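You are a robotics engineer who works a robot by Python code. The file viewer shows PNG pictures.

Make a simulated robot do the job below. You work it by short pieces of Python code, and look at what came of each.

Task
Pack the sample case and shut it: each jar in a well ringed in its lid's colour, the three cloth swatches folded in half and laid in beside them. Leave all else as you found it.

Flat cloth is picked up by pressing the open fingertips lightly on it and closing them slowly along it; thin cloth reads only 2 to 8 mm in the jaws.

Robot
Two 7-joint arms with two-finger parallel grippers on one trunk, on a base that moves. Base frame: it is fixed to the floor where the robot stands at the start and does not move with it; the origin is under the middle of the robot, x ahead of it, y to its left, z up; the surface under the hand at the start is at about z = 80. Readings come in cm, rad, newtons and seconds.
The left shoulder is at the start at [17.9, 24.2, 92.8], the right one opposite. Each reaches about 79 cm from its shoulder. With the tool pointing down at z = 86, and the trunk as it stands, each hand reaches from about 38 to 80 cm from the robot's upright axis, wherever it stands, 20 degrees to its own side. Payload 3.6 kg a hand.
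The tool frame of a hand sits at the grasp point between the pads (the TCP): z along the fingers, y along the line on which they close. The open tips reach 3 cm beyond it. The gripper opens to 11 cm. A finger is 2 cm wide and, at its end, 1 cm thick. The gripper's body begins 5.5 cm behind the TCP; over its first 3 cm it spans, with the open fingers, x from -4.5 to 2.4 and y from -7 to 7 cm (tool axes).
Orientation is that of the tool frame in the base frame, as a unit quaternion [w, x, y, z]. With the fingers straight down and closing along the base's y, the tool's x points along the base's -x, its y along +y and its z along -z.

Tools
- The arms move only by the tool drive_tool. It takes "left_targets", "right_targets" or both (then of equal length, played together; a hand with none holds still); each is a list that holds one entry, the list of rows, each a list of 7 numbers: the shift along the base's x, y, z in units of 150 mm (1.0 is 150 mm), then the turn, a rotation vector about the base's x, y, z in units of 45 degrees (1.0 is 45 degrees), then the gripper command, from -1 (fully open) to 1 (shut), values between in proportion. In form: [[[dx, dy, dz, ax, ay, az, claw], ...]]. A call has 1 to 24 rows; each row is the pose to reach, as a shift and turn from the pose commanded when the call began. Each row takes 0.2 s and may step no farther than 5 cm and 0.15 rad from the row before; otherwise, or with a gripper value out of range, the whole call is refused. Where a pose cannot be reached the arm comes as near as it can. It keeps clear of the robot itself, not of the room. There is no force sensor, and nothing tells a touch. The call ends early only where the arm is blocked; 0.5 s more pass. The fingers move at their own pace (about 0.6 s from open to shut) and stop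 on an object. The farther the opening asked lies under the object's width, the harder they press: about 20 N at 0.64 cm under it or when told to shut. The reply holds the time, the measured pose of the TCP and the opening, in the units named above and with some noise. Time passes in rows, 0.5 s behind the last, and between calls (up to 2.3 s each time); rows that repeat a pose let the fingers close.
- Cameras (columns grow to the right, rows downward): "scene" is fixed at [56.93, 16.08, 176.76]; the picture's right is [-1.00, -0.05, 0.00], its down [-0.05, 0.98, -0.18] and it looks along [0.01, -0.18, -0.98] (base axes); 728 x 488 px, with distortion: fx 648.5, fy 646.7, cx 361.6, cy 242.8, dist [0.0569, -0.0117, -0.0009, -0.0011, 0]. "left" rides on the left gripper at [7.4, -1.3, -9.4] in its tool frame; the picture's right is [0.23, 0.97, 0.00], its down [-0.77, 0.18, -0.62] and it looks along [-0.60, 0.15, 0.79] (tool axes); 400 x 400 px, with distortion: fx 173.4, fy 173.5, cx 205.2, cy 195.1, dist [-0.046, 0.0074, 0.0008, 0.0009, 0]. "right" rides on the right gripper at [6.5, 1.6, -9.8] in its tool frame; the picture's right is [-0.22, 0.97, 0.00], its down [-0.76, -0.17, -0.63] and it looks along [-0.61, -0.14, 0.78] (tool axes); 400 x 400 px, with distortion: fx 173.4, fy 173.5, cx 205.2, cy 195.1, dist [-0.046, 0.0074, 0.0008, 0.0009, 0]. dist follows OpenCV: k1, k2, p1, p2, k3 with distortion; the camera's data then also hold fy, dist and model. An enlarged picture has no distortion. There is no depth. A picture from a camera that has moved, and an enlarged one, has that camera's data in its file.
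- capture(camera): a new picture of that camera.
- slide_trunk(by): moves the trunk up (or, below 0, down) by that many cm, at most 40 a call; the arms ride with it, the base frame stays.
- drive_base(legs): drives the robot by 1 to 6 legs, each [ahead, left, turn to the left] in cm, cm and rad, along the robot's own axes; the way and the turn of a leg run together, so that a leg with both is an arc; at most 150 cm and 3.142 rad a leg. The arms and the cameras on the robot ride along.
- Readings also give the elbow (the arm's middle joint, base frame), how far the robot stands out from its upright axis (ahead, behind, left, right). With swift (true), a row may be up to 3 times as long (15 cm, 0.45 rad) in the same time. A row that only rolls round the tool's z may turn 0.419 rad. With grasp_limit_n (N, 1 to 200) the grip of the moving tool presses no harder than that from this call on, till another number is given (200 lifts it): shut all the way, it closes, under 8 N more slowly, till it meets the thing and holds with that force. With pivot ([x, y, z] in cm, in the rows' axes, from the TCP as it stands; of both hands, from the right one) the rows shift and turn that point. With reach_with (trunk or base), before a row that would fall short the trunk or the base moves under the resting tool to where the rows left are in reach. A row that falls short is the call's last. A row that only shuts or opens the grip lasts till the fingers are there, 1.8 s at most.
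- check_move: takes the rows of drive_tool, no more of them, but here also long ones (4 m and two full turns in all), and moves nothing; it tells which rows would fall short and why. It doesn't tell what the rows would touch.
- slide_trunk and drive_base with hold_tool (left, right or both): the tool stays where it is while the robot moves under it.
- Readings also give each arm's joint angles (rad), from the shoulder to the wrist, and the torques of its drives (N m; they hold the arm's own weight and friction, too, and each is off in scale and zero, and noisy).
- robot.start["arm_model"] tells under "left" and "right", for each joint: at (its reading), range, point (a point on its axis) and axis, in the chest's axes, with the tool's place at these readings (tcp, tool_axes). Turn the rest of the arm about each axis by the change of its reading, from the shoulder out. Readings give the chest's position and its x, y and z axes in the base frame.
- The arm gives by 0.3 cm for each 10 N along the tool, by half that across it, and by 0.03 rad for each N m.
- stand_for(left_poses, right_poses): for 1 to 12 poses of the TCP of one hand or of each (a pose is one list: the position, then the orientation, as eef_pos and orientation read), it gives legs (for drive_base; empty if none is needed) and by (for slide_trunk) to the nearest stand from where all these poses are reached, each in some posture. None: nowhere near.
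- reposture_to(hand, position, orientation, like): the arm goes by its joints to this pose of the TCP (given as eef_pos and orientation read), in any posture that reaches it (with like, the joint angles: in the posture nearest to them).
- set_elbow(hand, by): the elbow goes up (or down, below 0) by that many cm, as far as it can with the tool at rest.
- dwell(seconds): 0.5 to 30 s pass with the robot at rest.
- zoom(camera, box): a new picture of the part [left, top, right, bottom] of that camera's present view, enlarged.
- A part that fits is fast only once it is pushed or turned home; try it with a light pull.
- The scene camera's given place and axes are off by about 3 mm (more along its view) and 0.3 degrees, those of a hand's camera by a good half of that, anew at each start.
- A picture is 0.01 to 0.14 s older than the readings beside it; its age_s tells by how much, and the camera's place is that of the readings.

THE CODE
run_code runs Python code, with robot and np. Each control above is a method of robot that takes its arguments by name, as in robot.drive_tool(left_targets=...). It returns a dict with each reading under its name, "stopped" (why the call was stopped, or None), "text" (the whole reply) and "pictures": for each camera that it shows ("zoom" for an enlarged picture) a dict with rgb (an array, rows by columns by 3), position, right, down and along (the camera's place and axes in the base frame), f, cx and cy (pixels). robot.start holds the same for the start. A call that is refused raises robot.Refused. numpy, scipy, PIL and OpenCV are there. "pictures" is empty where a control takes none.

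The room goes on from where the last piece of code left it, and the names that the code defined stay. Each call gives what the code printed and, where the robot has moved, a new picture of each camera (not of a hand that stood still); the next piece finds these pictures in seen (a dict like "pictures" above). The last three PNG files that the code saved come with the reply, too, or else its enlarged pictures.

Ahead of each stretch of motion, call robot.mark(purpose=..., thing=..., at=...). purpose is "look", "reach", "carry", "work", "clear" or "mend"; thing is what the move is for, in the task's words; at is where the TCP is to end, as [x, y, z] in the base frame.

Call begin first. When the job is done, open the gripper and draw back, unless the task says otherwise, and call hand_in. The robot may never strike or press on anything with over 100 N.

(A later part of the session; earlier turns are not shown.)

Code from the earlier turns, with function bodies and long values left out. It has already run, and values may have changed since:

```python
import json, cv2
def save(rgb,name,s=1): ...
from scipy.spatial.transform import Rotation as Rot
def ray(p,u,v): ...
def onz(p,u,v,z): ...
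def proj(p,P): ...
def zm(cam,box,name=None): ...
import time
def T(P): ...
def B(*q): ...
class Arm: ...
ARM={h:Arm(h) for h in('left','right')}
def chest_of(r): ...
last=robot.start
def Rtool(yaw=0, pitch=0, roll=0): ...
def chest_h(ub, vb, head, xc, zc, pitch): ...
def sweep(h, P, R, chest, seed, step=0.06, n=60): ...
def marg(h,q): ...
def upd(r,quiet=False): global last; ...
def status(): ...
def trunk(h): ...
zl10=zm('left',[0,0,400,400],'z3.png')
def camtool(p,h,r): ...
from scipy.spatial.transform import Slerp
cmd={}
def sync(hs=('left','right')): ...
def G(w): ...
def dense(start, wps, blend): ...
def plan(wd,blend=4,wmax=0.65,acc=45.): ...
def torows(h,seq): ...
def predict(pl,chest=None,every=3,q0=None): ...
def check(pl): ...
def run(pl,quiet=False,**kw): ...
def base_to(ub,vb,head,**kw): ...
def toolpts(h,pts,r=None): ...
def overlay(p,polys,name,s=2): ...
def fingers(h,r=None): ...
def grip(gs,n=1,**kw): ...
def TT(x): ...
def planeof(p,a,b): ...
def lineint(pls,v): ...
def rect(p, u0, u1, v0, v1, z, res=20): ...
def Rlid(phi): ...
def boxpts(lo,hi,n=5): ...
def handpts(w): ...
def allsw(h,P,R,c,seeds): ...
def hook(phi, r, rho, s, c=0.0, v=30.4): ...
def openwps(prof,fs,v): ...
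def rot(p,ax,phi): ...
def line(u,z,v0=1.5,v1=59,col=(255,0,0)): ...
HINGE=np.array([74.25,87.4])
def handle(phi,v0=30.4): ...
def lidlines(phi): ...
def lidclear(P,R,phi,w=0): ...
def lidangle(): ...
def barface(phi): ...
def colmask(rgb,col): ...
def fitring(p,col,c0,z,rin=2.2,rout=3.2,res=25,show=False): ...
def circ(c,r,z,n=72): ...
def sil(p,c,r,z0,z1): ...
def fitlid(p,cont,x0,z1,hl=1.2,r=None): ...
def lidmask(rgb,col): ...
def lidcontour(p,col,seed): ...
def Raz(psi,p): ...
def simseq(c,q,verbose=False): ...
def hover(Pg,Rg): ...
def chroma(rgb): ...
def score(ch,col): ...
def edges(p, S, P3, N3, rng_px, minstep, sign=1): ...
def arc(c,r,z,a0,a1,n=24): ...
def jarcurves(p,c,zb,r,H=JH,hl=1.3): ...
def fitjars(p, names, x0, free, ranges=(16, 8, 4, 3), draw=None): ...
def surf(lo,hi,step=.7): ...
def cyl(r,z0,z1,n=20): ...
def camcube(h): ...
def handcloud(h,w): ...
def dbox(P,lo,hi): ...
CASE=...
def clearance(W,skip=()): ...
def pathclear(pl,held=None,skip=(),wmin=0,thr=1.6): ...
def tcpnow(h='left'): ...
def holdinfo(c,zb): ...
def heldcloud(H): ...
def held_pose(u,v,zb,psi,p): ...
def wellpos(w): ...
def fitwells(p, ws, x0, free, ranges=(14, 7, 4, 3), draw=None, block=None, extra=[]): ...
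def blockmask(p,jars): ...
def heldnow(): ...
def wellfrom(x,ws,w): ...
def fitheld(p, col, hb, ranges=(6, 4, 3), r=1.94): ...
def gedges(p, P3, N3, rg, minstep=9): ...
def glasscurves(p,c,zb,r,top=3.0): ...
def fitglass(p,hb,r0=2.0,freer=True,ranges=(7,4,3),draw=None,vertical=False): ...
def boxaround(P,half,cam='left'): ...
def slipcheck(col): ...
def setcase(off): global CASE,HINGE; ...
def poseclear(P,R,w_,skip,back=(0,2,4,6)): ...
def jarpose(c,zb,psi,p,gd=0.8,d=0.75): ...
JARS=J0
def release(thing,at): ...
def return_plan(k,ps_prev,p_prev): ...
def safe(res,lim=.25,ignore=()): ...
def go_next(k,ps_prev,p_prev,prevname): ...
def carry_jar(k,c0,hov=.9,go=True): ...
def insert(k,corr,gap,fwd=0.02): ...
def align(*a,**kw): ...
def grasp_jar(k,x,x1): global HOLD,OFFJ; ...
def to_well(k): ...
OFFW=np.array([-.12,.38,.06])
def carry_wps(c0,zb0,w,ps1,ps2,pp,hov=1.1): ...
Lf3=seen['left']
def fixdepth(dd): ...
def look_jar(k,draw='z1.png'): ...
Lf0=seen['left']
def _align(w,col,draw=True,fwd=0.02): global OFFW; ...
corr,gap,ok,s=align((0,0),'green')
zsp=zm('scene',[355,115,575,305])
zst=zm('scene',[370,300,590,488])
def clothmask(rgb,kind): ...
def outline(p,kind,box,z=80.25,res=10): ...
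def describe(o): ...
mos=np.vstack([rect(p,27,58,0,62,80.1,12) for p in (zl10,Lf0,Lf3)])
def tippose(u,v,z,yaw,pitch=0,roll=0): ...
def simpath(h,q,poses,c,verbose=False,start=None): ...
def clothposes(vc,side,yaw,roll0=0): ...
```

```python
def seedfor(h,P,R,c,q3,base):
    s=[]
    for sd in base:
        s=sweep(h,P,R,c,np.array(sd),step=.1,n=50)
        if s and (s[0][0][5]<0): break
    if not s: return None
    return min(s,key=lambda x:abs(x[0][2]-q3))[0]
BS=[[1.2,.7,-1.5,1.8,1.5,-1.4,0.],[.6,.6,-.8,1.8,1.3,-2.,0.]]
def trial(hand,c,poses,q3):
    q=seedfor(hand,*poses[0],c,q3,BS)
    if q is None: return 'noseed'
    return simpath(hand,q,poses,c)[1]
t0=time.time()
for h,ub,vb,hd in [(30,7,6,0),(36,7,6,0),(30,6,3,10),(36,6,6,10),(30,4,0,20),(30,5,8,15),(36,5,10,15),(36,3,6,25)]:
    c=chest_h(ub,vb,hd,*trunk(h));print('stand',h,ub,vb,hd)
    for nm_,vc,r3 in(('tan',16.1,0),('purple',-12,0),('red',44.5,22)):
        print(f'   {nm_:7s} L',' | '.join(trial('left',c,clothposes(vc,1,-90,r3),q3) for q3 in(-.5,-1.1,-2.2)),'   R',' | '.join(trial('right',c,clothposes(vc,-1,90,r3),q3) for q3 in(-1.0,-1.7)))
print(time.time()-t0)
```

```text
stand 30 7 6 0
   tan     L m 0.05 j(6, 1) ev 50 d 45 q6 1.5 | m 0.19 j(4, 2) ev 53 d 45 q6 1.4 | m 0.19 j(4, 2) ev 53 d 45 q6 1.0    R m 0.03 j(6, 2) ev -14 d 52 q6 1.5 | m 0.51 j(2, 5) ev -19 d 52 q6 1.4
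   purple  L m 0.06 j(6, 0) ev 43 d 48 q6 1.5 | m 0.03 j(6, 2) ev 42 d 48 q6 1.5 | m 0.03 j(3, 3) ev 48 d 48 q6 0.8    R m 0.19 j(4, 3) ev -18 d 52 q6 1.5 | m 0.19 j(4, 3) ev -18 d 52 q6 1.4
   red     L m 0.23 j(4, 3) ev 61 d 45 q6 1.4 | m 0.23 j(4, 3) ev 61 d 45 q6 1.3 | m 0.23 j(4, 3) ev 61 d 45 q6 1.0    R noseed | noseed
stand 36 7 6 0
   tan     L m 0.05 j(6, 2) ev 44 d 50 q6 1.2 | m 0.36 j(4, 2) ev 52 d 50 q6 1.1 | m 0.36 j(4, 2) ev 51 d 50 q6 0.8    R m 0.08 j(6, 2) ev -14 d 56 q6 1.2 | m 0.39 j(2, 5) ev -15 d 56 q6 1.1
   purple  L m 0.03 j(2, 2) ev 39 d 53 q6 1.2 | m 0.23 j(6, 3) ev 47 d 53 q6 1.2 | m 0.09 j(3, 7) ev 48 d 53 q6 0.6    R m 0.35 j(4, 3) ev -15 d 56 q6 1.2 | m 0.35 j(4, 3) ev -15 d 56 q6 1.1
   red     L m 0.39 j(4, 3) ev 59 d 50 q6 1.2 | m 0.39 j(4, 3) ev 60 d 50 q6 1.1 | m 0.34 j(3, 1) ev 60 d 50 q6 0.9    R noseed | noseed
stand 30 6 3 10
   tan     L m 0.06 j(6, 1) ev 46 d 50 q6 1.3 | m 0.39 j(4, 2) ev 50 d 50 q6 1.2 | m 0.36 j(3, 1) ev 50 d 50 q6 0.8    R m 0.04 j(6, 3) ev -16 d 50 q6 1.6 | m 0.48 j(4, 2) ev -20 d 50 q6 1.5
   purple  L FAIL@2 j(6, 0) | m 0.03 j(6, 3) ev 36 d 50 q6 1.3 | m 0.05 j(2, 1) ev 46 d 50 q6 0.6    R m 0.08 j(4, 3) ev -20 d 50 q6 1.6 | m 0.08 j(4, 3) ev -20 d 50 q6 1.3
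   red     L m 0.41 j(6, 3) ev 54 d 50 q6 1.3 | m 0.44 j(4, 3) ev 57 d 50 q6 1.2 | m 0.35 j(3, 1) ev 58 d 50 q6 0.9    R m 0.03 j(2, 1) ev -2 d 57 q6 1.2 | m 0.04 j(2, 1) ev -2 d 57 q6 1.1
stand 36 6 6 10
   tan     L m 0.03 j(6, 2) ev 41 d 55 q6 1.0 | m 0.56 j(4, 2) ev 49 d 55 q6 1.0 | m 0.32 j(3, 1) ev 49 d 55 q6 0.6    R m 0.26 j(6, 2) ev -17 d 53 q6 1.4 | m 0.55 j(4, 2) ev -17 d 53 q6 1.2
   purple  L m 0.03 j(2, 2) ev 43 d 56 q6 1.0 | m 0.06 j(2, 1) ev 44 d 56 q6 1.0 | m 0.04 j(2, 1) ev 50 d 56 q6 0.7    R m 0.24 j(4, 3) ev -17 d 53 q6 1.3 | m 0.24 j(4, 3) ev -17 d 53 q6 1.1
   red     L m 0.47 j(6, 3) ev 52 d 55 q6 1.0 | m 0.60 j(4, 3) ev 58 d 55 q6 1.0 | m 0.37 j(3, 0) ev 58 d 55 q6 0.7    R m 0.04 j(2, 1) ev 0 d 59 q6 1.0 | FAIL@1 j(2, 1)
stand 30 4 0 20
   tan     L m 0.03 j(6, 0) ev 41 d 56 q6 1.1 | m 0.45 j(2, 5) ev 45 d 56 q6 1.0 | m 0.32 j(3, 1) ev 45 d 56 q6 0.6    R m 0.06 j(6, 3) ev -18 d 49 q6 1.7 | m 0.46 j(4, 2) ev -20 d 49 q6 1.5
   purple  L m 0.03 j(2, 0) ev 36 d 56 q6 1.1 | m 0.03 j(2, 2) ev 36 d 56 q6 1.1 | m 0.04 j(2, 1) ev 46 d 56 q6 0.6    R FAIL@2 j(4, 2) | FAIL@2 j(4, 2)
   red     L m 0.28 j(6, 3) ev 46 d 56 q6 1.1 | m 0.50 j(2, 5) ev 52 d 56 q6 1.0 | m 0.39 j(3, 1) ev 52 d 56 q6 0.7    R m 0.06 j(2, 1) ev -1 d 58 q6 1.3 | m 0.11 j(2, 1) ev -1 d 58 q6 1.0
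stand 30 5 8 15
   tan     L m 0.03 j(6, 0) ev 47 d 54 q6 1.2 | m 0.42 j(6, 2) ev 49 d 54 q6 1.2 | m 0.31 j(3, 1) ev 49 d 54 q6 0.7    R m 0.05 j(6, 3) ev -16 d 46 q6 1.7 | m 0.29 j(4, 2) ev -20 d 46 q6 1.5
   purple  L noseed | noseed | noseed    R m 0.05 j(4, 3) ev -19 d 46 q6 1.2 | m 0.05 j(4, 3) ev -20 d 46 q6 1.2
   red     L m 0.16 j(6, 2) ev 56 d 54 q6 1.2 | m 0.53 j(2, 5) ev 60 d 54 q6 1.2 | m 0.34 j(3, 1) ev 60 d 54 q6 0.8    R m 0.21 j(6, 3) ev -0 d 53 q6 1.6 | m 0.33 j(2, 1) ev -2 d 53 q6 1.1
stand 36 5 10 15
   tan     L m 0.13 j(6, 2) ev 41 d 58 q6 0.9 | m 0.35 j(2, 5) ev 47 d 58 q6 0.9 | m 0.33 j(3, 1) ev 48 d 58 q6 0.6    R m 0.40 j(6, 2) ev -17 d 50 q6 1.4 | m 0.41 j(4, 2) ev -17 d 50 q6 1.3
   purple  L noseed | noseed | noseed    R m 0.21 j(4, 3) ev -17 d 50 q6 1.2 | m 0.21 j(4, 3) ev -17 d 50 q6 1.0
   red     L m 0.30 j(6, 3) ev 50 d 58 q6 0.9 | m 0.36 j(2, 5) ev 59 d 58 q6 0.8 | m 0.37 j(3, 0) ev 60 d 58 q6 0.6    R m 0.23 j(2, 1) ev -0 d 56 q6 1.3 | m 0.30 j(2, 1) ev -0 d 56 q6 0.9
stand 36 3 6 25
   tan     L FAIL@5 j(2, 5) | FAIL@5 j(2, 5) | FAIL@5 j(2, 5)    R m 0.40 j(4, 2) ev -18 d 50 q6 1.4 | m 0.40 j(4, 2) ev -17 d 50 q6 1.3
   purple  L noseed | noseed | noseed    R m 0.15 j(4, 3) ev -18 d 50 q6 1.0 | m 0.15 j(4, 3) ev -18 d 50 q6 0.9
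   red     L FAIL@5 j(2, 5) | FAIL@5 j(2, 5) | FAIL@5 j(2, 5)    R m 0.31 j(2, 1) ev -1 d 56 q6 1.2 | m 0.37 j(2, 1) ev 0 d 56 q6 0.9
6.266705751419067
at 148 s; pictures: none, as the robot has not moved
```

```python
c=chest_of(last);GP=G(5.0)
OFFH={'left':np.array([.8,.3,0]),'right':np.array([0.,-.8,0])}
PR=tippose(42.4,-22.5-.8,88.5,90);PL=tippose(42.55+.8,-1.7+.3,88.5,-90)
qe=seedfor('right',*PR,c,-1.55,BS);print('like',qe)
qn=np.array(last['right_joint angles']);setcase([.3,.2,0])
for t in np.linspace(0,1,11):
    P,R,pts,_=ARM['right'].fk(qn+(qe-qn)*t,c);parts=handcloud('right',11.)
    cl_=min(((d,k,ob) for k,pp_ in parts.items() for ob,d in clearance(P+pp_@R.T).items()))
    print(round(t,1),'tcp',T(P),'z',T(R[:,2]),'elb',T(pts[3]),'clear %.1f'%cl_[0],cl_[1:])
P,R,_=cmd['left'];P1=P-R[:,2]*2.6+[0,0,1.5]
qL1,txt=simpath('left',np.array(last['left_joint angles']),[(P1,R),(B(54,24,96),Raz(10,20)),PL,tippose(43.3,-1.4,80.2,-90),tippose(44,-1.4,94,-90,5)],c,verbose=True,start=(P,R));print(txt)
qR1,txt=simpath('right',qe,[PR,tippose(42.4,-23.3,80.2,90),tippose(43,-23.3,94,90,5)],c,verbose=True);print(txt)
for st in [(7,4,0),(7,5,-2),(7,3,3)]:
    c2=chest_h(*st,*trunk(30));print(st)
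    for h,q,side,yaw in(('left',qL1,1,-90),('right',qR1,-1,90)):
        ps=clothposes(16.1,side,yaw);s0=ARM[h].fk(q,c2)[:2]
        print('  ',h,T(s0[0]),simpath(h,q,ps[3:]+ps[:2]+[tippose(46,16.1+10.3*side,94,yaw,10)]+ps[3:],c2,start=s0))
```

```text
like [ 1.26  0.52 -1.52  1.96  1.78 -1.9   0.27]
0.0 tcp [ 40.53 -40.25  96.31] z [-0.01  0.01 -1.  ] elb [ 20.13 -59.98 120.88] clear 8.9 ('body', 'shelf')
0.1 tcp [ 40.71 -31.44  97.21] z [-0.03  0.39 -0.92] elb [ 21.48 -59.26 120.19] clear 8.5 ('body', 'shelf')
0.2 tcp [ 41.69 -23.71 100.74] z [ 0.    0.71 -0.71] elb [ 22.77 -58.46 119.44] clear 6.9 ('fin', 'shelf')
0.3 tcp [ 44.33 -18.49 105.48] z [ 0.12  0.9  -0.43] elb [ 24.   -57.59 118.63] clear 4.5 ('fin', 'shelf')
0.4 tcp [ 48.58 -16.29 109.24] z [ 0.33  0.92 -0.2 ] elb [ 25.15 -56.64 117.77] clear 2.3 ('fin', 'shelf')
0.5 tcp [ 53.3  -16.63 110.15] z [ 0.57  0.81 -0.12] elb [ 26.21 -55.62 116.87] clear 0.4 ('body', 'shelf')
0.6 tcp [ 56.71 -18.35 107.6 ] z [ 0.74  0.63 -0.23] elb [ 27.2  -54.53 115.93] clear -2.4 ('cam', 'shelf')
0.7 tcp [ 57.22 -20.27 102.56] z [ 0.76  0.44 -0.47] elb [ 28.1  -53.38 114.96] clear -1.4 ('cam', 'shelf')
0.8 tcp [ 54.3  -21.71  97.02] z [ 0.61  0.27 -0.74] elb [ 28.91 -52.15 113.97] clear 1.6 ('body', 'shelf')
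0.9 tcp [ 48.77 -22.61  93.01] z [ 0.33  0.13 -0.94] elb [ 29.62 -50.87 112.97] clear 4.6 ('body', 'shelf')
1.0 tcp [ 42.4 -23.3  91.5] z [ 0. -0. -1.] elb [ 30.25 -49.53 111.96] clear 7.7 ('body', 'shelf')
    l 0 [ 1.67  1.35 -2.06  1.82  1.27 -1.34  2.14] [ 33.01  42.99 122.05]
    l 1 [ 1.77  1.45 -2.02  2.2   1.4  -1.37  1.68] [ 30.38  44.36 122.78]
    l 2 [ 1.66  0.59 -2.02  2.15  1.7  -1.42  0.66] [ 47.42  24.98 121.7 ]
    l 3 [ 1.45  0.55 -2.06  1.99  1.48 -1.32  0.61] [ 46.85  23.83 115.94]
    l 4 [ 1.8   0.61 -1.99  2.26  1.78 -1.5   0.76] [ 47.27  25.35 125.7 ]
m 0.22 j(4, 2) ev 44 d 41 q6 1.3
    r 0 [ 1.26  0.52 -1.52  1.96  1.78 -1.9   0.27] [ 30.25 -49.53 111.96]
    r 1 [ 1.07  0.48 -1.53  1.81  1.53 -1.76  0.11] [ 28.19 -48.07 106.95]
    r 2 [ 1.36  0.54 -1.49  2.08  1.86 -1.96  0.37] [ 30.88 -50.38 114.98]
m 0.44 j(4, 2) ev -48 d 42 q6 1.8
(7, 4, 0)
   left [41.94 16.88 96.97] (array([ 1.71,  0.88, -2.01,  2.02,  1.29, -1.25,  0.14]), 'm 0.23 j(4, 0) ev 53 d 45 q6 1.0')
   right [45.56 -4.74 96.97] (array([ 1.29,  0.14, -1.49,  1.62,  1.36, -1.9 ,  0.49]), 'm 0.45 j(2, 2) ev -19 d 53 q6 1.4')
(7, 5, -2)
   left [42.37 16.65 96.97] (array([ 1.73,  0.9 , -2.03,  2.05,  1.28, -1.26,  0.19]), 'm 0.21 j(4, 0) ev 53 d 45 q6 1.0')
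   right [45.23 -5.09 96.97] (array([ 1.28,  0.13, -1.47,  1.61,  1.35, -1.89,  0.45]), 'm 0.42 j(2, 2) ev -18 d 53 q6 1.4')
(7, 3, 3)
   left [41.22 17.69 96.97] (array([ 1.69,  0.83, -1.98,  1.97,  1.31, -1.23,  0.08]), 'm 0.25 j(4, 0) ev 52 d 47 q6 1.0')
   right [45.97 -3.71 96.97] (array([ 1.3 ,  0.18, -1.5 ,  1.65,  1.38, -1.91,  0.55]), 'm 0.48 j(4, 0) ev -19 d 52 q6 1.5')
at 148 s; pictures: none, as the robot has not moved
```

```python
def clothposes(vc,side,yaw,roll0=0,pm=30,rollp=0):
    s=10.3*side
    return [tippose(42.3,vc+s,88,yaw,0,roll0),tippose(42.3,vc+s,80.2,yaw,0,roll0),tippose(45,vc+s,93,yaw,5,roll0),tippose(54,17+s,96,yaw,15,rollp),tippose(65,17+s,95.5,yaw,pm-2,rollp),tippose(69.5,17+s,91,yaw,pm,rollp),tippose(61.5,17+s,82.5,yaw,24,rollp),tippose(58,17+s,92,yaw,15,rollp)]
PR=tippose(42.4,-22.5-.8,88.5,-90)
qR1,txt=simpath('right',qn,[PR,tippose(42.4,-23.3,80.2,-90),tippose(43,-23.3,94,-90,5)],c,verbose=True,start=tcpnow('right'));print(txt)
for st in [(7,4,0),(7,3,3),(6,2,8)]:
  c2=chest_h(*st,*trunk(30))
  for rollp in(0,10):
    print(st,'roll',rollp)
    for h,q,side,yaw in(('left',qL1,1,-90),('right',qR1,-1,-90)):
        ps=clothposes(16.1,side,yaw,rollp=rollp);s0=ARM[h].fk(q,c2)[:2]
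        print('  ',h,simpath(h,q,ps[3:]+ps,c2,start=s0,verbose=(h=='right' and st==(7,3,3) and rollp==0)))
```

```text
r 0 [ 1.26  0.52 -1.52  1.96 -2.58  1.9  -0.95] [ 30.24 -49.53 111.94]
    r 1 [ 1.1   0.48 -1.57  1.81 -2.66  1.73 -0.95] [ 28.63 -48.18 107.62]
    r 2 [ 1.36  0.54 -1.48  2.08 -2.58  1.97 -0.92] [ 30.84 -50.35 114.83]
m 0.20 j(5, 1) ev -48 d 42 q6 1.7
(7, 4, 0) roll 0
   left (array([ 1.67,  0.83, -1.9 ,  1.84,  1.6 , -1.34, -0.07]), 'm 0.28 j(4, 0) ev 52 d 48 q6 1.1')
   right (array([ 1.43,  0.11, -1.57,  1.44, -2.61,  1.75, -0.75]), 'm 0.04 j(5, 3) ev -17 d 55 q6 1.5')
(7, 4, 0) roll 10
   left (array([ 1.7 ,  0.72, -1.94,  1.83,  1.61, -1.52,  0.08]), 'm 0.28 j(4, 7) ev 52 d 48 q6 1.2')
   right (array([ 1.33,  0.22, -1.46,  1.54, -2.61,  1.63, -0.71]), 'm 0.03 j(5, 3) ev -20 d 53 q6 1.3')
(7, 3, 3) roll 0
   left (array([ 1.65,  0.77, -1.87,  1.79,  1.62, -1.34, -0.13]), 'm 0.29 j(4, 0) ev 51 d 49 q6 1.1')
    r 0 [ 1.42  0.18 -1.48  1.68 -2.74  2.   -0.72] [ 44.33 -21.94 115.85]
    r 1 [ 1.43  0.13 -1.51  1.39 -2.82  1.72 -0.76] [ 44.39 -20.33 116.01]
    r 2 [ 1.35  0.05 -1.49  1.11 -2.82  1.51 -0.79] [ 43.54 -17.83 113.59]
    r 3 [ 1.24  0.09 -1.63  1.27 -2.82  1.49 -0.6 ] [ 42.18 -19.31 109.93]
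    r 4 [ 1.43  0.15 -1.57  1.48 -2.62  1.77 -0.71] [ 44.3  -21.01 115.66]
    r 5 [ 1.28  0.21 -1.6   1.83 -2.58  1.9  -0.5 ] [ 42.77 -23.11 111.36]
    r 6 [ 1.13  0.2  -1.66  1.69 -2.66  1.75 -0.51] [ 40.65 -22.67 107.13]
    r 7 [ 1.4   0.22 -1.57  1.87 -2.57  1.96 -0.52] [ 44.03 -23.13 114.95]
    r 8 [ 1.5   0.18 -1.56  1.68 -2.62  1.9  -0.63] [ 44.77 -22.02 117.91]
    r 9 [ 1.48  0.13 -1.57  1.39 -2.74  1.67 -0.7 ] [ 44.67 -20.36 117.29]
    r 10 [ 1.38  0.05 -1.55  1.11 -2.76  1.48 -0.75] [ 43.82 -17.86 114.44]
    r 11 [ 1.23  0.09 -1.63  1.27 -2.83  1.5  -0.61] [ 42.13 -19.32 109.82]
    r 12 [ 1.42  0.15 -1.56  1.48 -2.63  1.77 -0.71] [ 44.27 -21.01 115.55]
   right (array([ 1.42,  0.15, -1.56,  1.48, -2.63,  1.77, -0.71]), 'm 0.03 j(5, 11) ev -18 d 54 q6 1.5')
(7, 3, 3) roll 10
   left (array([ 1.68,  0.67, -1.91,  1.78,  1.62, -1.52,  0.02]), 'm 0.30 j(4, 0) ev 51 d 49 q6 1.2')
   right (array([ 1.33,  0.26, -1.46,  1.58, -2.62,  1.64, -0.67]), 'm 0.03 j(5, 11) ev -21 d 53 q6 1.4')
(6, 2, 8) roll 0
   left (array([ 1.62,  0.64, -1.81,  1.64,  1.66, -1.34, -0.24]), 'm 0.32 j(4, 0) ev 50 d 52 q6 1.0')
   right (array([ 1.44,  0.23, -1.58,  1.51, -2.61,  1.76, -0.66]), 'm 0.03 j(5, 3) ev -18 d 53 q6 1.5')
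(6, 2, 8) roll 10
   left (array([ 1.64,  0.55, -1.86,  1.63,  1.63, -1.51, -0.1 ]), 'm 0.33 j(4, 0) ev 50 d 52 q6 1.2')
   right (array([ 1.35,  0.35, -1.48,  1.62, -2.59,  1.61, -0.6 ]), 'm 0.03 j(5, 3) ev -22 d 52 q6 1.4')
at 148 s; pictures: none, as the robot has not moved
```

```python
PR=tippose(42.4,-22.5-.8,88.5,90);A=ARM['right']
def armclear(h,q,c,w_=6.):
    P,R,pts,_=ARM[h].fk(q,c);parts=handcloud(h,w_);o=min(((d,k,ob) for k,pp_ in parts.items() for ob,d in clearance(P+pp_@R.T).items()))
    fa=np.array([pts[3]+(pts[5]-pts[3])*t for t in np.linspace(0,1,8)]);o2=min((d-5,'forearm',ob) for ob,d in clearance(fa).items());return min(o,o2),P
cands=[]
for Wm in [(38,-24,111),(36,-20,111),(39,-18,111),(35,-24,109),(40,-20,108)]:
    qa,e,_=A.ik(B(Wm[0],Wm[1],Wm[2]-19),Rtool(90),qe,c)
    for q5,q6 in[(0.2,-.7),(-.4,-.7),(.8,-.8),(1.2,-1.0)]:
        qm=qa.copy();qm[4:]=[q5,q6,q5*.45-.6];Pm,Rm,_,_=A.fk(qm,c);P0_=A.fk(qn,c)[0]
        cs=[armclear('right',qn+(qm-qn)*t,c,11.) for t in np.linspace(0,1,11)];dl=(Pm-P0_)/np.linalg.norm(Pm-P0_)
        dev=max(np.linalg.norm(np.cross(P-P0_,dl)) for _,P in cs);q2,txt=simpath('right',qm,[PR],c,start=(Pm,Rm))
        print(Wm,q5,q6,'tcp',T(Pm),'z',T(Rm[:,2]),'clear %.1f'%min(x[0] for x in cs)[0],min(x[0] for x in cs)[1:],'dev %.0f'%dev,txt,q2[[2,4,5,6]]);cands.append((Wm,q5,qm))
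```

```text
(38, -24, 111) 0.2 -0.7 tcp [ 51.13 -11.04 106.42] z [ 0.69  0.68 -0.24] clear 2.1 ('cam', 'shelf') dev 8 m 0.26 j(4, 0) ev -50 d 38 q6 0.8 [-1.71  1.78 -1.7   0.23]
(38, -24, 111) -0.4 -0.7 tcp [ 51.98 -11.23 112.73] z [0.73 0.67 0.09] clear 5.9 ('cam', 'shelf') dev 8 m 0.17 j(4, 0) ev -46 d 38 q6 0.8 [-1.14  1.82 -2.34  0.37]
(38, -24, 111) 0.8 -0.8 tcp [ 47.65 -11.22 100.77] z [ 0.51  0.67 -0.54] clear 1.6 ('cam', 'shelf') dev 10 m 0.34 j(4, 0) ev -49 d 38 q6 0.9 [-1.86  1.78 -1.54  0.2 ]
(38, -24, 111) 1.2 -1.0 tcp [ 43.93 -12.63  96.98] z [ 0.31  0.6  -0.74] clear 1.1 ('cam', 'shelf') dev 14 m 0.38 j(4, 0) ev -49 d 38 q6 1.1 [-1.84  1.78 -1.57  0.2 ]
(36, -20, 111) 0.2 -0.7 tcp [ 47.01  -5.16 106.55] z [ 0.58  0.78 -0.23] clear 6.9 ('cam', 'shelf') dev 6 m 0.23 j(4, 0) ev -49 d 38 q6 0.8 [-1.74  1.78 -1.67  0.22]
(36, -20, 111) -0.4 -0.7 tcp [ 47.96  -5.34 112.85] z [0.63 0.77 0.1 ] clear 8.5 ('forearm', 'shelf') dev 7 m 0.14 j(4, 0) ev -45 d 38 q6 0.8 [-1.12  1.83 -2.36  0.37]
(36, -20, 111) 0.8 -0.8 tcp [ 43.53  -5.75 100.93] z [ 0.4   0.75 -0.53] clear 5.6 ('cam', 'shelf') dev 9 m 0.32 j(4, 0) ev -49 d 38 q6 0.9 [-1.91  1.78 -1.49  0.19]
(36, -20, 111) 1.2 -1.0 tcp [40.01 -7.62 97.15] z [ 0.21  0.65 -0.73] clear 3.9 ('cam', 'shelf') dev 14 m 0.35 j(4, 0) ev -49 d 38 q6 1.1 [-1.88  1.78 -1.52  0.2 ]
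(39, -18, 111) 0.2 -0.7 tcp [ 50.85  -3.77 106.75] z [ 0.62  0.75 -0.22] clear 6.9 ('cam', 'shelf') dev 6 m 0.31 j(4, 0) ev -47 d 38 q6 0.8 [-1.71  1.78 -1.7   0.23]
(39, -18, 111) -0.4 -0.7 tcp [ 51.63  -3.95 113.07] z [0.66 0.74 0.11] clear 7.4 ('body', 'shelf') dev 7 m 0.22 j(4, 0) ev -43 d 38 q6 0.8 [-1.04  1.85 -2.48  0.41]
(39, -18, 111) 0.8 -0.8 tcp [ 47.49  -4.22 101.05] z [ 0.45  0.73 -0.52] clear 5.4 ('cam', 'shelf') dev 9 m 0.41 j(4, 0) ev -47 d 38 q6 0.9 [-1.89  1.78 -1.51  0.19]
(39, -18, 111) 1.2 -1.0 tcp [43.97 -5.94 97.19] z [ 0.26  0.63 -0.73] clear 3.5 ('cam', 'shelf') dev 13 m 0.46 j(4, 0) ev -47 d 38 q6 1.1 [-1.87  1.78 -1.53  0.2 ]
(35, -24, 109) 0.2 -0.7 tcp [ 46.93 -10.29 103.42] z [ 0.63  0.72 -0.29] clear 4.8 ('cam', 'shelf') dev 7 m 0.22 j(4, 0) ev -50 d 38 q6 0.8 [-1.72  1.78 -1.69  0.23]
(35, -24, 109) -0.4 -0.7 tcp [ 48.35 -10.48 109.63] z [0.7  0.71 0.03] clear 7.5 ('cam', 'shelf') dev 7 m 0.13 j(4, 0) ev -47 d 38 q6 0.8 [-1.19  1.81 -2.28  0.35]
(35, -24, 109) 0.8 -0.8 tcp [ 42.99 -10.64  98.1 ] z [ 0.42  0.7  -0.57] clear 4.0 ('cam', 'shelf') dev 10 m 0.29 j(4, 0) ev -49 d 38 q6 0.9 [-1.86  1.78 -1.54  0.2 ]
(35, -24, 109) 1.2 -1.0 tcp [ 39.03 -12.24  94.63] z [ 0.21  0.62 -0.76] clear 3.3 ('cam', 'shelf') dev 15 m 0.32 j(4, 0) ev -49 d 38 q6 1.1 [-1.83  1.78 -1.57  0.21]
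(40, -20, 108) 0.2 -0.7 tcp [ 52.86  -7.12 102.52] z [ 0.68  0.68 -0.29] clear 3.7 ('cam', 'shelf') dev 8 m 0.37 j(4, 0) ev -48 d 38 q6 0.8 [-1.68  1.78 -1.74  0.24]
(40, -20, 108) -0.4 -0.7 tcp [ 54.11  -7.28 108.77] z [0.74 0.67 0.04] clear 5.4 ('cam', 'shelf') dev 7 m 0.28 j(4, 0) ev -44 d 38 q6 0.8 [-1.07  1.84 -2.44  0.4 ]
(40, -20, 108) 0.8 -0.8 tcp [49.02 -7.31 97.11] z [ 0.47  0.67 -0.57] clear 2.7 ('cam', 'shelf') dev 11 m 0.46 j(4, 0) ev -48 d 38 q6 0.9 [-1.85  1.78 -1.56  0.2 ]
(40, -20, 108) 1.2 -1.0 tcp [45.06 -8.72 93.57] z [ 0.27  0.59 -0.76] clear 0.9 ('cam', 'shelf') dev 15 m 0.50 j(4, 0) ev -48 d 38 q6 1.1 [-1.83  1.78 -1.58  0.21]
at 148 s; pictures: none, as the robot has not moved
```

```python
def clothposes(vc,side,yaw,roll0=0,pm=34,rollp=0):
    s=10.3*side
    return [tippose(42.3,vc+s,88,yaw,0,roll0),tippose(42.3,vc+s,80.2,yaw,0,roll0),tippose(45,vc+s,93,yaw,8,roll0),tippose(55,17+s,96,yaw,20,rollp),tippose(65,17+s,95.5,yaw,pm-2,rollp),tippose(69.5,17+s,91,yaw,pm,rollp),tippose(61.5,17+s,82.5,yaw,26,rollp),tippose(58,17+s,92,yaw,15,rollp)]
P,R,_=cmd['left'];P1=P-R[:,2]*2.6+[0,0,1.5];HL=tippose(43,26.7,89,-90)
qL1,txt=simpath('left',np.array(last['left_joint angles']),[(P1,R),(B(54,31,95),Raz(15,20)),HL],c,verbose=True,start=(P,R));print(txt)
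for st in [(7,2,-3),(7,1,0),(7,3,0),(7,0,3),(6,2,5)]:
    qL=qL1.copy();ev_=0
    for t in np.linspace(0,1,12):
        c2=chest_h(*(np.array([6.83,-7.12,-12.1])*(1-t)+np.array(st)*t),*trunk(30));qL,e,pts=ARM['left'].ik(*HL,qL,c2);ev_=max(ev_,T(pts[3])[1])
    print(st,'left after drive',qL,'ev',round(ev_,1))
    for dq in (0,.4):
        q0=qL if dq==0 else min(sweep('left',*HL,c2,qL),key=lambda x:abs(x[0][2]-qL[2]-dq))[0]
        qa,t1=simpath('left',q0,clothposes(16.1,1,-90),c2);qb,t2=simpath('left',qa,clothposes(-12,1,-90),c2,start=clothposes(16.1,1,-90)[-1]);print('   L',dq,t1,'|',t2,qb)
    qr=seedfor('right',*clothposes(16.1,-1,90)[0],c2,-1.6,BS);qa,t1=simpath('right',qr,clothposes(16.1,-1,90),c2);qb,t2=simpath('right',qa,clothposes(-12,-1,90),c2,start=clothposes(16.1,-1,90)[-1]);print('   R',t1,'|',t2,qb)
```

```text
l 0 [ 1.67  1.35 -2.06  1.82  1.27 -1.34  2.14] [ 33.01  42.99 122.05]
    l 1 [ 1.76  1.59 -2.02  2.11  1.4  -1.28  1.51] [ 26.    45.94 122.34]
    l 2 [ 1.68  1.63 -2.06  2.28  1.65 -1.43 -0.24] [ 24.75  46.25 122.08]
m 0.23 j(4, 2) ev 47 d 41 q6 1.2
(7, 2, -3) left after drive [ 1.67  1.08 -2.04  2.23  1.68 -1.43  0.1 ] ev 51.2
   L 0 m 0.19 j(4, 2) ev 52 d 46 q6 1.0 | m 0.35 j(4, 3) ev 51 d 46 q6 1.0 [ 1.73  0.95 -1.97  1.9   1.59 -1.29 -0.1 ]
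   L 0.4 m 0.19 j(4, 2) ev 52 d 46 q6 1.2 | m 0.35 j(4, 3) ev 51 d 46 q6 1.2 [ 1.35  0.99 -1.48  1.9   1.57 -1.56 -0.1 ]
   R m 0.26 j(2, 5) ev -17 d 56 q6 1.4 | m 0.26 j(2, 5) ev -17 d 56 q6 1.4 [ 1.29 -0.04 -1.39  1.31  1.51 -1.9   0.27]
(7, 1, 0) left after drive [ 1.67  1.03 -2.02  2.19  1.7  -1.43  0.05] ev 50.6
   L 0 m 0.24 j(4, 2) ev 51 d 47 q6 1.0 | m 0.40 j(4, 3) ev 50 d 47 q6 1.0 [ 1.71  0.89 -1.95  1.84  1.61 -1.28 -0.16]
   L 0.4 m 0.24 j(4, 2) ev 52 d 47 q6 1.2 | m 0.40 j(4, 3) ev 51 d 47 q6 1.2 [ 1.34  0.92 -1.46  1.84  1.58 -1.57 -0.15]
   R m 0.31 j(2, 5) ev -17 d 55 q6 1.4 | m 0.24 j(4, 2) ev -17 d 55 q6 1.5 [ 1.3  -0.   -1.4   1.34  1.52 -1.91  0.33]
(7, 3, 0) left after drive [ 1.67  0.97 -2.02  2.19  1.7  -1.43  0.11] ev 51.4
   L 0 m 0.24 j(4, 2) ev 52 d 47 q6 1.0 | m 0.40 j(2, 1) ev 51 d 47 q6 1.0 [ 1.7   0.85 -1.93  1.85  1.61 -1.3  -0.1 ]
   L 0.4 m 0.24 j(4, 2) ev 53 d 47 q6 1.2 | m 0.41 j(4, 3) ev 52 d 47 q6 1.2 [ 1.34  0.88 -1.46  1.85  1.58 -1.6  -0.09]
   R m 0.38 j(2, 5) ev -18 d 54 q6 1.5 | m 0.24 j(4, 2) ev -18 d 54 q6 1.5 [ 1.29  0.06 -1.4   1.41  1.54 -1.92  0.33]
(7, 0, 3) left after drive [ 1.67  0.98 -2.01  2.14  1.72 -1.42 -0.01] ev 49.9
   L 0 m 0.29 j(4, 2) ev 51 d 48 q6 1.0 | m 0.44 j(2, 1) ev 49 d 48 q6 1.0 [ 1.69  0.83 -1.92  1.78  1.63 -1.28 -0.22]
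   L 0.4 m 0.29 j(4, 2) ev 51 d 48 q6 1.2 | m 0.44 j(4, 3) ev 50 d 48 q6 1.2 [ 1.34  0.86 -1.44  1.78  1.59 -1.58 -0.2 ]
   R m 0.37 j(2, 5) ev -18 d 55 q6 1.5 | m 0.19 j(4, 2) ev -18 d 55 q6 1.5 [ 1.3   0.04 -1.4   1.38  1.54 -1.92  0.38]
(6, 2, 5) left after drive [ 1.67  0.85 -1.99  2.07  1.76 -1.42  0.01] ev 50.2
   L 0 m 0.35 j(4, 2) ev 51 d 50 q6 1.0 | m 0.33 j(2, 1) ev 50 d 50 q6 1.0 [ 1.67  0.71 -1.89  1.7   1.65 -1.3  -0.21]
   L 0.4 m 0.35 j(4, 2) ev 51 d 50 q6 1.2 | m 0.40 j(2, 1) ev 50 d 50 q6 1.2 [ 1.33  0.74 -1.41  1.7   1.59 -1.62 -0.19]
   R m 0.47 j(2, 5) ev -18 d 54 q6 1.5 | m 0.20 j(4, 2) ev -18 d 54 q6 1.5 [ 1.3   0.15 -1.39  1.45  1.55 -1.92  0.38]
at 148 s; pictures: none, as the robot has not moved
```

```python
import inspect
status()
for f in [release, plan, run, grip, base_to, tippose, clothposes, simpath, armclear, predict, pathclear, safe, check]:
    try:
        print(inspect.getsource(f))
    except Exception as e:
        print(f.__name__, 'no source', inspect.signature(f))
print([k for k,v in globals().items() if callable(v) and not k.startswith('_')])
```

```text
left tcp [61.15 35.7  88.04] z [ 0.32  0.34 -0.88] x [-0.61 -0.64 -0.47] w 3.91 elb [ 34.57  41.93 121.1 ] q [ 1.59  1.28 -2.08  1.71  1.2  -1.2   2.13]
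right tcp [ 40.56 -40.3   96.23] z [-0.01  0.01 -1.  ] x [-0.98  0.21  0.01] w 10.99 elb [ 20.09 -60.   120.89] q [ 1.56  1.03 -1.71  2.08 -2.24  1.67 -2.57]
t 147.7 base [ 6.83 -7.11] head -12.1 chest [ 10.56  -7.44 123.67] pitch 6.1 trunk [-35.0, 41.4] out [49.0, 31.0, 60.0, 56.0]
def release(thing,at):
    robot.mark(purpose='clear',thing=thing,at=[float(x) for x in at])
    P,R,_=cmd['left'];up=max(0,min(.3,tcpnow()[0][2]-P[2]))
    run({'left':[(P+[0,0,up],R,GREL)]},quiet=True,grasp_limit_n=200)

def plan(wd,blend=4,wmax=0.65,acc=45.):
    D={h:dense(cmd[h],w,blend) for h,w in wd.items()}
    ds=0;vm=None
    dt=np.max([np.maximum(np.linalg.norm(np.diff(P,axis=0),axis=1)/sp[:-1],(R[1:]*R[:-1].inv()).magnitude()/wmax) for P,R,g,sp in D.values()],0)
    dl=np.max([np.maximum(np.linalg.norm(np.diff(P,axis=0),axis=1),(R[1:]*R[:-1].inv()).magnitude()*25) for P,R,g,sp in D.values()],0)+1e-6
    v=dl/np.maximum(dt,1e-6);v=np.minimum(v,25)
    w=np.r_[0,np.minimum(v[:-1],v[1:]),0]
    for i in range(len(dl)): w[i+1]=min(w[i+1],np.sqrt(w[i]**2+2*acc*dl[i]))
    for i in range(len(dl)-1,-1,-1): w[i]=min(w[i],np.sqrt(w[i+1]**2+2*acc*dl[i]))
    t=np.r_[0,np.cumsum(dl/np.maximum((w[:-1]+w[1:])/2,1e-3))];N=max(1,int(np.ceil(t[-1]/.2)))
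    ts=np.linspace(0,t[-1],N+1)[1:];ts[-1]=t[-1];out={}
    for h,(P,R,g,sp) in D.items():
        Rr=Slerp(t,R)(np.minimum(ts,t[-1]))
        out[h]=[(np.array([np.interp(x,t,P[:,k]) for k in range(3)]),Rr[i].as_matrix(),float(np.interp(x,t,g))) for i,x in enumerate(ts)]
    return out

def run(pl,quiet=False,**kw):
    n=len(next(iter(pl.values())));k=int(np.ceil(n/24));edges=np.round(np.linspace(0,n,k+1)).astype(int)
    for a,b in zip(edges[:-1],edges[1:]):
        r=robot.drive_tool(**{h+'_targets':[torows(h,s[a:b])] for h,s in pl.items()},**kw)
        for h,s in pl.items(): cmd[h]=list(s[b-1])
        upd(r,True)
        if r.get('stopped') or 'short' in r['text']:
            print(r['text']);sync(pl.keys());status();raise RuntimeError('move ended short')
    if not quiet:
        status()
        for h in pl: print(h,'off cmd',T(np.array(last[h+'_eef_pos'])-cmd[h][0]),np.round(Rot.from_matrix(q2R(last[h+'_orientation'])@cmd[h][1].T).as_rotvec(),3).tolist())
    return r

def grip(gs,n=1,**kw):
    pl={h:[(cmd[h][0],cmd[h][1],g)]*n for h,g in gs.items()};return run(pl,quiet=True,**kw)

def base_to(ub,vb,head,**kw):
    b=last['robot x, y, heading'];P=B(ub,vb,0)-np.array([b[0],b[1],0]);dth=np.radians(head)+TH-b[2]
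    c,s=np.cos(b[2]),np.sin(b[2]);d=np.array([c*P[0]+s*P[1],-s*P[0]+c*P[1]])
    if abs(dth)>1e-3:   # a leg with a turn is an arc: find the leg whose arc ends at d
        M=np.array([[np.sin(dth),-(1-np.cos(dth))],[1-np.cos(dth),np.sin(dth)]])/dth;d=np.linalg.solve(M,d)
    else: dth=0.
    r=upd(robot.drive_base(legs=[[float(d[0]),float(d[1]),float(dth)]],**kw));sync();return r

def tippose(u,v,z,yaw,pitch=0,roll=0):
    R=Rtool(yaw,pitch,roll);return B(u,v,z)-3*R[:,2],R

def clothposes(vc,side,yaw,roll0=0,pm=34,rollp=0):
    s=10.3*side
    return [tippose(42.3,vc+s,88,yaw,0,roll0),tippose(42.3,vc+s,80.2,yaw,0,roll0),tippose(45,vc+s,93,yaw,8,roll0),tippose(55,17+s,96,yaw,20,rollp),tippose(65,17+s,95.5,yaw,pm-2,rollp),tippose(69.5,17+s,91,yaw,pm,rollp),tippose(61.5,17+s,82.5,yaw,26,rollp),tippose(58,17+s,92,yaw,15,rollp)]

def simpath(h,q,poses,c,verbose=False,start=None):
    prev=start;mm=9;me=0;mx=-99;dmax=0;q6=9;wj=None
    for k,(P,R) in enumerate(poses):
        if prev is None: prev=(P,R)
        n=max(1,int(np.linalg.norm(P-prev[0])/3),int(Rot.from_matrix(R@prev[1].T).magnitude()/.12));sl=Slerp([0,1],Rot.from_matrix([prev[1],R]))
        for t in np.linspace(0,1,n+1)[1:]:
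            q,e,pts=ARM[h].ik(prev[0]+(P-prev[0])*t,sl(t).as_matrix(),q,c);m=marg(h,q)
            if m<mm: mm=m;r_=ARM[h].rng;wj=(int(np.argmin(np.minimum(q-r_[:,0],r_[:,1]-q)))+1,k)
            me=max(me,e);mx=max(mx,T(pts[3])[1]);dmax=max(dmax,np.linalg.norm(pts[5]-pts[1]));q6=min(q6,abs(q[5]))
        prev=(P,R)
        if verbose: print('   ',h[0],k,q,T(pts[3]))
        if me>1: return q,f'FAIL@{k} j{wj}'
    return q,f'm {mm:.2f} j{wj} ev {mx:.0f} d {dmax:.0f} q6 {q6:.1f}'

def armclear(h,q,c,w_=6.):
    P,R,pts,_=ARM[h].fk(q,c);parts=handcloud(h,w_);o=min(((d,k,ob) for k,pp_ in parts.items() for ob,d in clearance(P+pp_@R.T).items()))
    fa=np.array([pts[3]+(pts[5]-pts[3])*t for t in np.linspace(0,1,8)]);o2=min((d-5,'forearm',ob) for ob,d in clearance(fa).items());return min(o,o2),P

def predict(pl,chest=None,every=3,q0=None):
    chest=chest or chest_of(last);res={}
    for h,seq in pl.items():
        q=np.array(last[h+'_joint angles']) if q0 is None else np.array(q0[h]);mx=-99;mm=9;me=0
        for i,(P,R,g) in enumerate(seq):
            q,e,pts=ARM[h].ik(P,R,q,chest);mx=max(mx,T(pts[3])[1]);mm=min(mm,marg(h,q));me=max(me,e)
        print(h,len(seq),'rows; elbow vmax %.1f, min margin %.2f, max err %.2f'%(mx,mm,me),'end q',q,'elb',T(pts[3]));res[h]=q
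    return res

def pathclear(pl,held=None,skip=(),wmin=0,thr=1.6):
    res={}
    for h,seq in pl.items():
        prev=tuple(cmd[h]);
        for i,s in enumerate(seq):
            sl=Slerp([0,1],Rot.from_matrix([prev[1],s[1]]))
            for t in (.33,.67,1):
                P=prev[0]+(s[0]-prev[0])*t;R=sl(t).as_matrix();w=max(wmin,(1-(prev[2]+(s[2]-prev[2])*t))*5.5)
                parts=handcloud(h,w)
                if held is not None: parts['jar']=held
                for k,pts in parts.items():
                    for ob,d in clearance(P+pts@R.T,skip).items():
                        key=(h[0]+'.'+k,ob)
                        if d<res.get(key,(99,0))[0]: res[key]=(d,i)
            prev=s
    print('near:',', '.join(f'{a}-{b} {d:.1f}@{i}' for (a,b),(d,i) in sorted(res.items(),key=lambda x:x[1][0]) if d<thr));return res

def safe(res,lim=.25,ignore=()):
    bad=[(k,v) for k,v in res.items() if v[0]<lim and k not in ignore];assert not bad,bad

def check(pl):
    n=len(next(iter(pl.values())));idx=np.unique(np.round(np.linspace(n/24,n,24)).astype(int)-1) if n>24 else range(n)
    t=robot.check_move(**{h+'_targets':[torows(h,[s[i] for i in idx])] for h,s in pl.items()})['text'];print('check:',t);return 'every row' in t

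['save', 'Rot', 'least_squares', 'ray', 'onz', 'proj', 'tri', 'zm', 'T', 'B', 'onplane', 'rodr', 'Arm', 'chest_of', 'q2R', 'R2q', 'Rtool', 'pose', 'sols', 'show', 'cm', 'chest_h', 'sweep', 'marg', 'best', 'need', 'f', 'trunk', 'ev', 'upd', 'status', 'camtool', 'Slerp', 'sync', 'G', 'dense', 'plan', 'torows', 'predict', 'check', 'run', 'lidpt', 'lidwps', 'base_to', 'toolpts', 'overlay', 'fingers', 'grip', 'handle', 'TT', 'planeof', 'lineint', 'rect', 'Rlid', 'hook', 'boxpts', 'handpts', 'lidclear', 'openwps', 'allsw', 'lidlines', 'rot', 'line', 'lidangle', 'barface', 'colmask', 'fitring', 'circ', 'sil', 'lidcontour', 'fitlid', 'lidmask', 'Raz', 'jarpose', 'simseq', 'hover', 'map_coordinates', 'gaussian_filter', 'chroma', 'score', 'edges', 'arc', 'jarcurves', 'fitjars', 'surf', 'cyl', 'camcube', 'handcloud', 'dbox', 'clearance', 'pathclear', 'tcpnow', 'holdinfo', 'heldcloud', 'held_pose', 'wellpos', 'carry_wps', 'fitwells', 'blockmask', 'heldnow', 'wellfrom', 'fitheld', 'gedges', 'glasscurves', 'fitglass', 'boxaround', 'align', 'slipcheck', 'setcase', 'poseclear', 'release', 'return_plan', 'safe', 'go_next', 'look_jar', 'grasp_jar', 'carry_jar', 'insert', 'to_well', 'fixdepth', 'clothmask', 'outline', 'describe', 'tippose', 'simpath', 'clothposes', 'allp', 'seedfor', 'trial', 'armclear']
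at 148 s; pictures: none, as the robot has not moved
```

```python
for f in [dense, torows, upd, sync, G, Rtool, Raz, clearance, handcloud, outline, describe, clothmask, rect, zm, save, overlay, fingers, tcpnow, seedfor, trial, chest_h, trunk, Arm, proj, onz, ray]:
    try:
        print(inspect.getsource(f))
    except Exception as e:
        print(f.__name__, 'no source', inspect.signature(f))
print(cmd, OFFH if 'OFFH' in globals() else None, CASE, HINGE, BS)
p=robot.capture(camera='scene')['pictures']['scene']; save(p['rgb'],'s.png') 
```

```text
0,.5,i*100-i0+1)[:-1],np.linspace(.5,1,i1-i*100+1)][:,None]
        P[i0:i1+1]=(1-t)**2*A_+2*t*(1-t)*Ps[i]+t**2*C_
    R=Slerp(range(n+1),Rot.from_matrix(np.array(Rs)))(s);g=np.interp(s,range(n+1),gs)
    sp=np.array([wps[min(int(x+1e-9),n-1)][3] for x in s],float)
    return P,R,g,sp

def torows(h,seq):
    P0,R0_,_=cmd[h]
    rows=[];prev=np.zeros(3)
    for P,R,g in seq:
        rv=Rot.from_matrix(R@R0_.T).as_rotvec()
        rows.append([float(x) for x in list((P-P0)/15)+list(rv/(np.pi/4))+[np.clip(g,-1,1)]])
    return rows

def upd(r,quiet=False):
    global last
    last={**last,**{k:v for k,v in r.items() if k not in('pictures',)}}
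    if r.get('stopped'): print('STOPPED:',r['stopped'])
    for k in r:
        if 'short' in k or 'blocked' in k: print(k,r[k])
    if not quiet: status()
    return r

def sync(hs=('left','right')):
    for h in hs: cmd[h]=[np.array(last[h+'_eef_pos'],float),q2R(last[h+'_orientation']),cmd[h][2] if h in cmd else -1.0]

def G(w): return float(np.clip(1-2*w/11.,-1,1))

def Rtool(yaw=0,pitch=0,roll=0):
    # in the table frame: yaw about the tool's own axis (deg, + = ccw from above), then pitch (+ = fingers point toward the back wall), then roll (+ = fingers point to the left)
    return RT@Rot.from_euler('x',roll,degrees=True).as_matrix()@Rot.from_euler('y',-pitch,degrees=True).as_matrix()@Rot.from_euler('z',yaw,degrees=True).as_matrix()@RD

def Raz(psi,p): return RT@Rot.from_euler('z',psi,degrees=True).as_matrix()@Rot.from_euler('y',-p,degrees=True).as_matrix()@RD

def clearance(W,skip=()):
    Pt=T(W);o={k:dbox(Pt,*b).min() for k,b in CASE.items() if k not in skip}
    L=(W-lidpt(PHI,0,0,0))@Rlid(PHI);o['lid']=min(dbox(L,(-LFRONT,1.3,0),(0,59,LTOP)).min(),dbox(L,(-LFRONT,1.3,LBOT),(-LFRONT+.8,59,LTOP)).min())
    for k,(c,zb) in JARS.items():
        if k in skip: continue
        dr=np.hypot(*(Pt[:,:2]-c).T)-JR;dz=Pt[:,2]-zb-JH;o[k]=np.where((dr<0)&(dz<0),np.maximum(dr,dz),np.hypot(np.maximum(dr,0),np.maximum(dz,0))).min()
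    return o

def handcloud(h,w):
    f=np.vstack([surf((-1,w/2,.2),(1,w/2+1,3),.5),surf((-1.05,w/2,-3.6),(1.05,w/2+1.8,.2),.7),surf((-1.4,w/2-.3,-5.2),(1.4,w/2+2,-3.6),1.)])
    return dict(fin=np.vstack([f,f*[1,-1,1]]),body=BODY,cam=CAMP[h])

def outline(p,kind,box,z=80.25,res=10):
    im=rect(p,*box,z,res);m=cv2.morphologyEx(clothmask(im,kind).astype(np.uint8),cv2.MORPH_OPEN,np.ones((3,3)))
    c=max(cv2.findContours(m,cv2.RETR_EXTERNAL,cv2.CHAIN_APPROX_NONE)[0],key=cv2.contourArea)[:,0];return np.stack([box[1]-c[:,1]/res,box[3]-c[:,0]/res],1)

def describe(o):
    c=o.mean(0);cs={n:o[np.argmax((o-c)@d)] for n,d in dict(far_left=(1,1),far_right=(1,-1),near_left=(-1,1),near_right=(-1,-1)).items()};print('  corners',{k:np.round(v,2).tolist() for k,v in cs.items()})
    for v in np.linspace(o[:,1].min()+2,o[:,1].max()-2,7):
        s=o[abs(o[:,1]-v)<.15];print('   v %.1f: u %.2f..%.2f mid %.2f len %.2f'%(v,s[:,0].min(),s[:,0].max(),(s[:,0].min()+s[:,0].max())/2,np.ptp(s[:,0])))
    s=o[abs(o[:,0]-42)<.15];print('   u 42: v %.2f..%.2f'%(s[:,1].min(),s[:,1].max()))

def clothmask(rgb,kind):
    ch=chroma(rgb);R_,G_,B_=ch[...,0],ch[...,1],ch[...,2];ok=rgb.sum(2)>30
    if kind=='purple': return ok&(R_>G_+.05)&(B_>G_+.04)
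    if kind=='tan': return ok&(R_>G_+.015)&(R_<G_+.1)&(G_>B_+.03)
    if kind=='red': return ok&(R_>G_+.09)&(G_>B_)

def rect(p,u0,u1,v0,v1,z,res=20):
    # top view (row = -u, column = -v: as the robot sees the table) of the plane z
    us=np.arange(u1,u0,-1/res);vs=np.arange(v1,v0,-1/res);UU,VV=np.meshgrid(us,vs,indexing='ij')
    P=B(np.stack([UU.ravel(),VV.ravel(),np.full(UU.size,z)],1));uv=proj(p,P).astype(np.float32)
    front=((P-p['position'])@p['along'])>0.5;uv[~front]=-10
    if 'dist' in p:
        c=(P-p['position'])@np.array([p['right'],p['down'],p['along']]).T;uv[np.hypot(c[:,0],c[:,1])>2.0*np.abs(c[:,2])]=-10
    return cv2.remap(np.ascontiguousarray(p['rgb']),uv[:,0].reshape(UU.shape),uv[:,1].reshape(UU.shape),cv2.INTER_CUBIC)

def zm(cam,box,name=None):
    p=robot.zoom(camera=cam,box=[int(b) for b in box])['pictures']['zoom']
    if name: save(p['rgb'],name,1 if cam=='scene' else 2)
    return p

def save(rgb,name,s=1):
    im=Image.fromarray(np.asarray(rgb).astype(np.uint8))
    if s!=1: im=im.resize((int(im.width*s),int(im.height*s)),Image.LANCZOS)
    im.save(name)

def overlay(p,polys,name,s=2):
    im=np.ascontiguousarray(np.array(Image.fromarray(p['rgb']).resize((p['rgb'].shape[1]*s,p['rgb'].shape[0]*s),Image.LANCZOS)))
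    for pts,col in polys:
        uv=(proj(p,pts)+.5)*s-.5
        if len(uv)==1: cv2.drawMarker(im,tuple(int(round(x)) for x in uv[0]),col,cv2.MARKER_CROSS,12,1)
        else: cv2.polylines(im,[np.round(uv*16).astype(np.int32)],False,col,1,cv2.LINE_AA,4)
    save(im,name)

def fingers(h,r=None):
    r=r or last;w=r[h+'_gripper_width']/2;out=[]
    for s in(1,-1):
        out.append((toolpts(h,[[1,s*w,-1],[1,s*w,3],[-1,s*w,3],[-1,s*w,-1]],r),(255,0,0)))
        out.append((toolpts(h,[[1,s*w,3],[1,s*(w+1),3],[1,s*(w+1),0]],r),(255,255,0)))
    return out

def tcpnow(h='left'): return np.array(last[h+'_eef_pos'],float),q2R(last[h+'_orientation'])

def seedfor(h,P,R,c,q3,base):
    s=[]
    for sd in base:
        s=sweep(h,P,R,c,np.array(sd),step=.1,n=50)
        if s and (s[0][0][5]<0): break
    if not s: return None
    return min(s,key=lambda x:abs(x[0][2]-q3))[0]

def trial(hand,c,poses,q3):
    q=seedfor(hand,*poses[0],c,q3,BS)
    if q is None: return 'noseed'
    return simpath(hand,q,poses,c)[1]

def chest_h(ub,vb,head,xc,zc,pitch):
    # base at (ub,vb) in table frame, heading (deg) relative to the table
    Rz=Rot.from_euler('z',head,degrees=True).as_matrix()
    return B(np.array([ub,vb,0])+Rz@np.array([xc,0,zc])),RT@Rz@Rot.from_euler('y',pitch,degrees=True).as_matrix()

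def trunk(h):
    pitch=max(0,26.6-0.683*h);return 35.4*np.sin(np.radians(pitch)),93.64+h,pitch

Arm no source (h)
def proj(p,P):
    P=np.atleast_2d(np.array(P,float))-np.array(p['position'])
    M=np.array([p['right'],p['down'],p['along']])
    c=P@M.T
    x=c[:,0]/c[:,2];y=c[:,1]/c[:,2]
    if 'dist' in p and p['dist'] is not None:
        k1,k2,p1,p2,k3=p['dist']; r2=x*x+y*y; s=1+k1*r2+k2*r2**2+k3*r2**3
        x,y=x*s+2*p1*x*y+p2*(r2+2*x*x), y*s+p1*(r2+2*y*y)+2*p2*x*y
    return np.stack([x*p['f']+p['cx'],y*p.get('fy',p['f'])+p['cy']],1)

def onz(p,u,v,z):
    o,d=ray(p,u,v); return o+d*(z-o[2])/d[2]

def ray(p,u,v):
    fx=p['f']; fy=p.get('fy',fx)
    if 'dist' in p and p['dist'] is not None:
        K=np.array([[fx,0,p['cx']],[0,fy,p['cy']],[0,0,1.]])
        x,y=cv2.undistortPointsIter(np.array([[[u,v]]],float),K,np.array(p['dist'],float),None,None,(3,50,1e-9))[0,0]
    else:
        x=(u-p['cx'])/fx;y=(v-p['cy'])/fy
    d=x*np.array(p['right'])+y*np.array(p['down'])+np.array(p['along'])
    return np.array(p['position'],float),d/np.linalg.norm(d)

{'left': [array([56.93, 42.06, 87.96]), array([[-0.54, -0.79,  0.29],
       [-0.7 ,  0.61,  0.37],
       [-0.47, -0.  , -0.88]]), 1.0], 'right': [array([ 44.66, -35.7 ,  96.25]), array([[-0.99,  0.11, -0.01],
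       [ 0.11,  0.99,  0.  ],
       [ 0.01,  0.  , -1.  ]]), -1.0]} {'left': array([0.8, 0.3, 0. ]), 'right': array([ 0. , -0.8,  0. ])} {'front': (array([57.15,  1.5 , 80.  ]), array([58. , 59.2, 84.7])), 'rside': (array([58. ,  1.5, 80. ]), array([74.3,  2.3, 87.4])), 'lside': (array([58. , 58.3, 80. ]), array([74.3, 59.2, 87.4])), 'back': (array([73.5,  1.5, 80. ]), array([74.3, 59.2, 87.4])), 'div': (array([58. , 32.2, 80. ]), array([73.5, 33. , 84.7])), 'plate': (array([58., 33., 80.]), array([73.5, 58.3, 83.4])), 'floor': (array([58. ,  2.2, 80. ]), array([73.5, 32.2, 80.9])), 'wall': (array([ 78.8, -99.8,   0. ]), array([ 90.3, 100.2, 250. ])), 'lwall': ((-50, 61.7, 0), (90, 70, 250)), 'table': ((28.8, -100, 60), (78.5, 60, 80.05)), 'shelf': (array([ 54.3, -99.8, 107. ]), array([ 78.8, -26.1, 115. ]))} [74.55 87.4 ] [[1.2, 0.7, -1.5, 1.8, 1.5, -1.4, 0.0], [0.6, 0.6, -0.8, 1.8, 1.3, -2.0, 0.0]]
at 148 s; pictures: s.png
```

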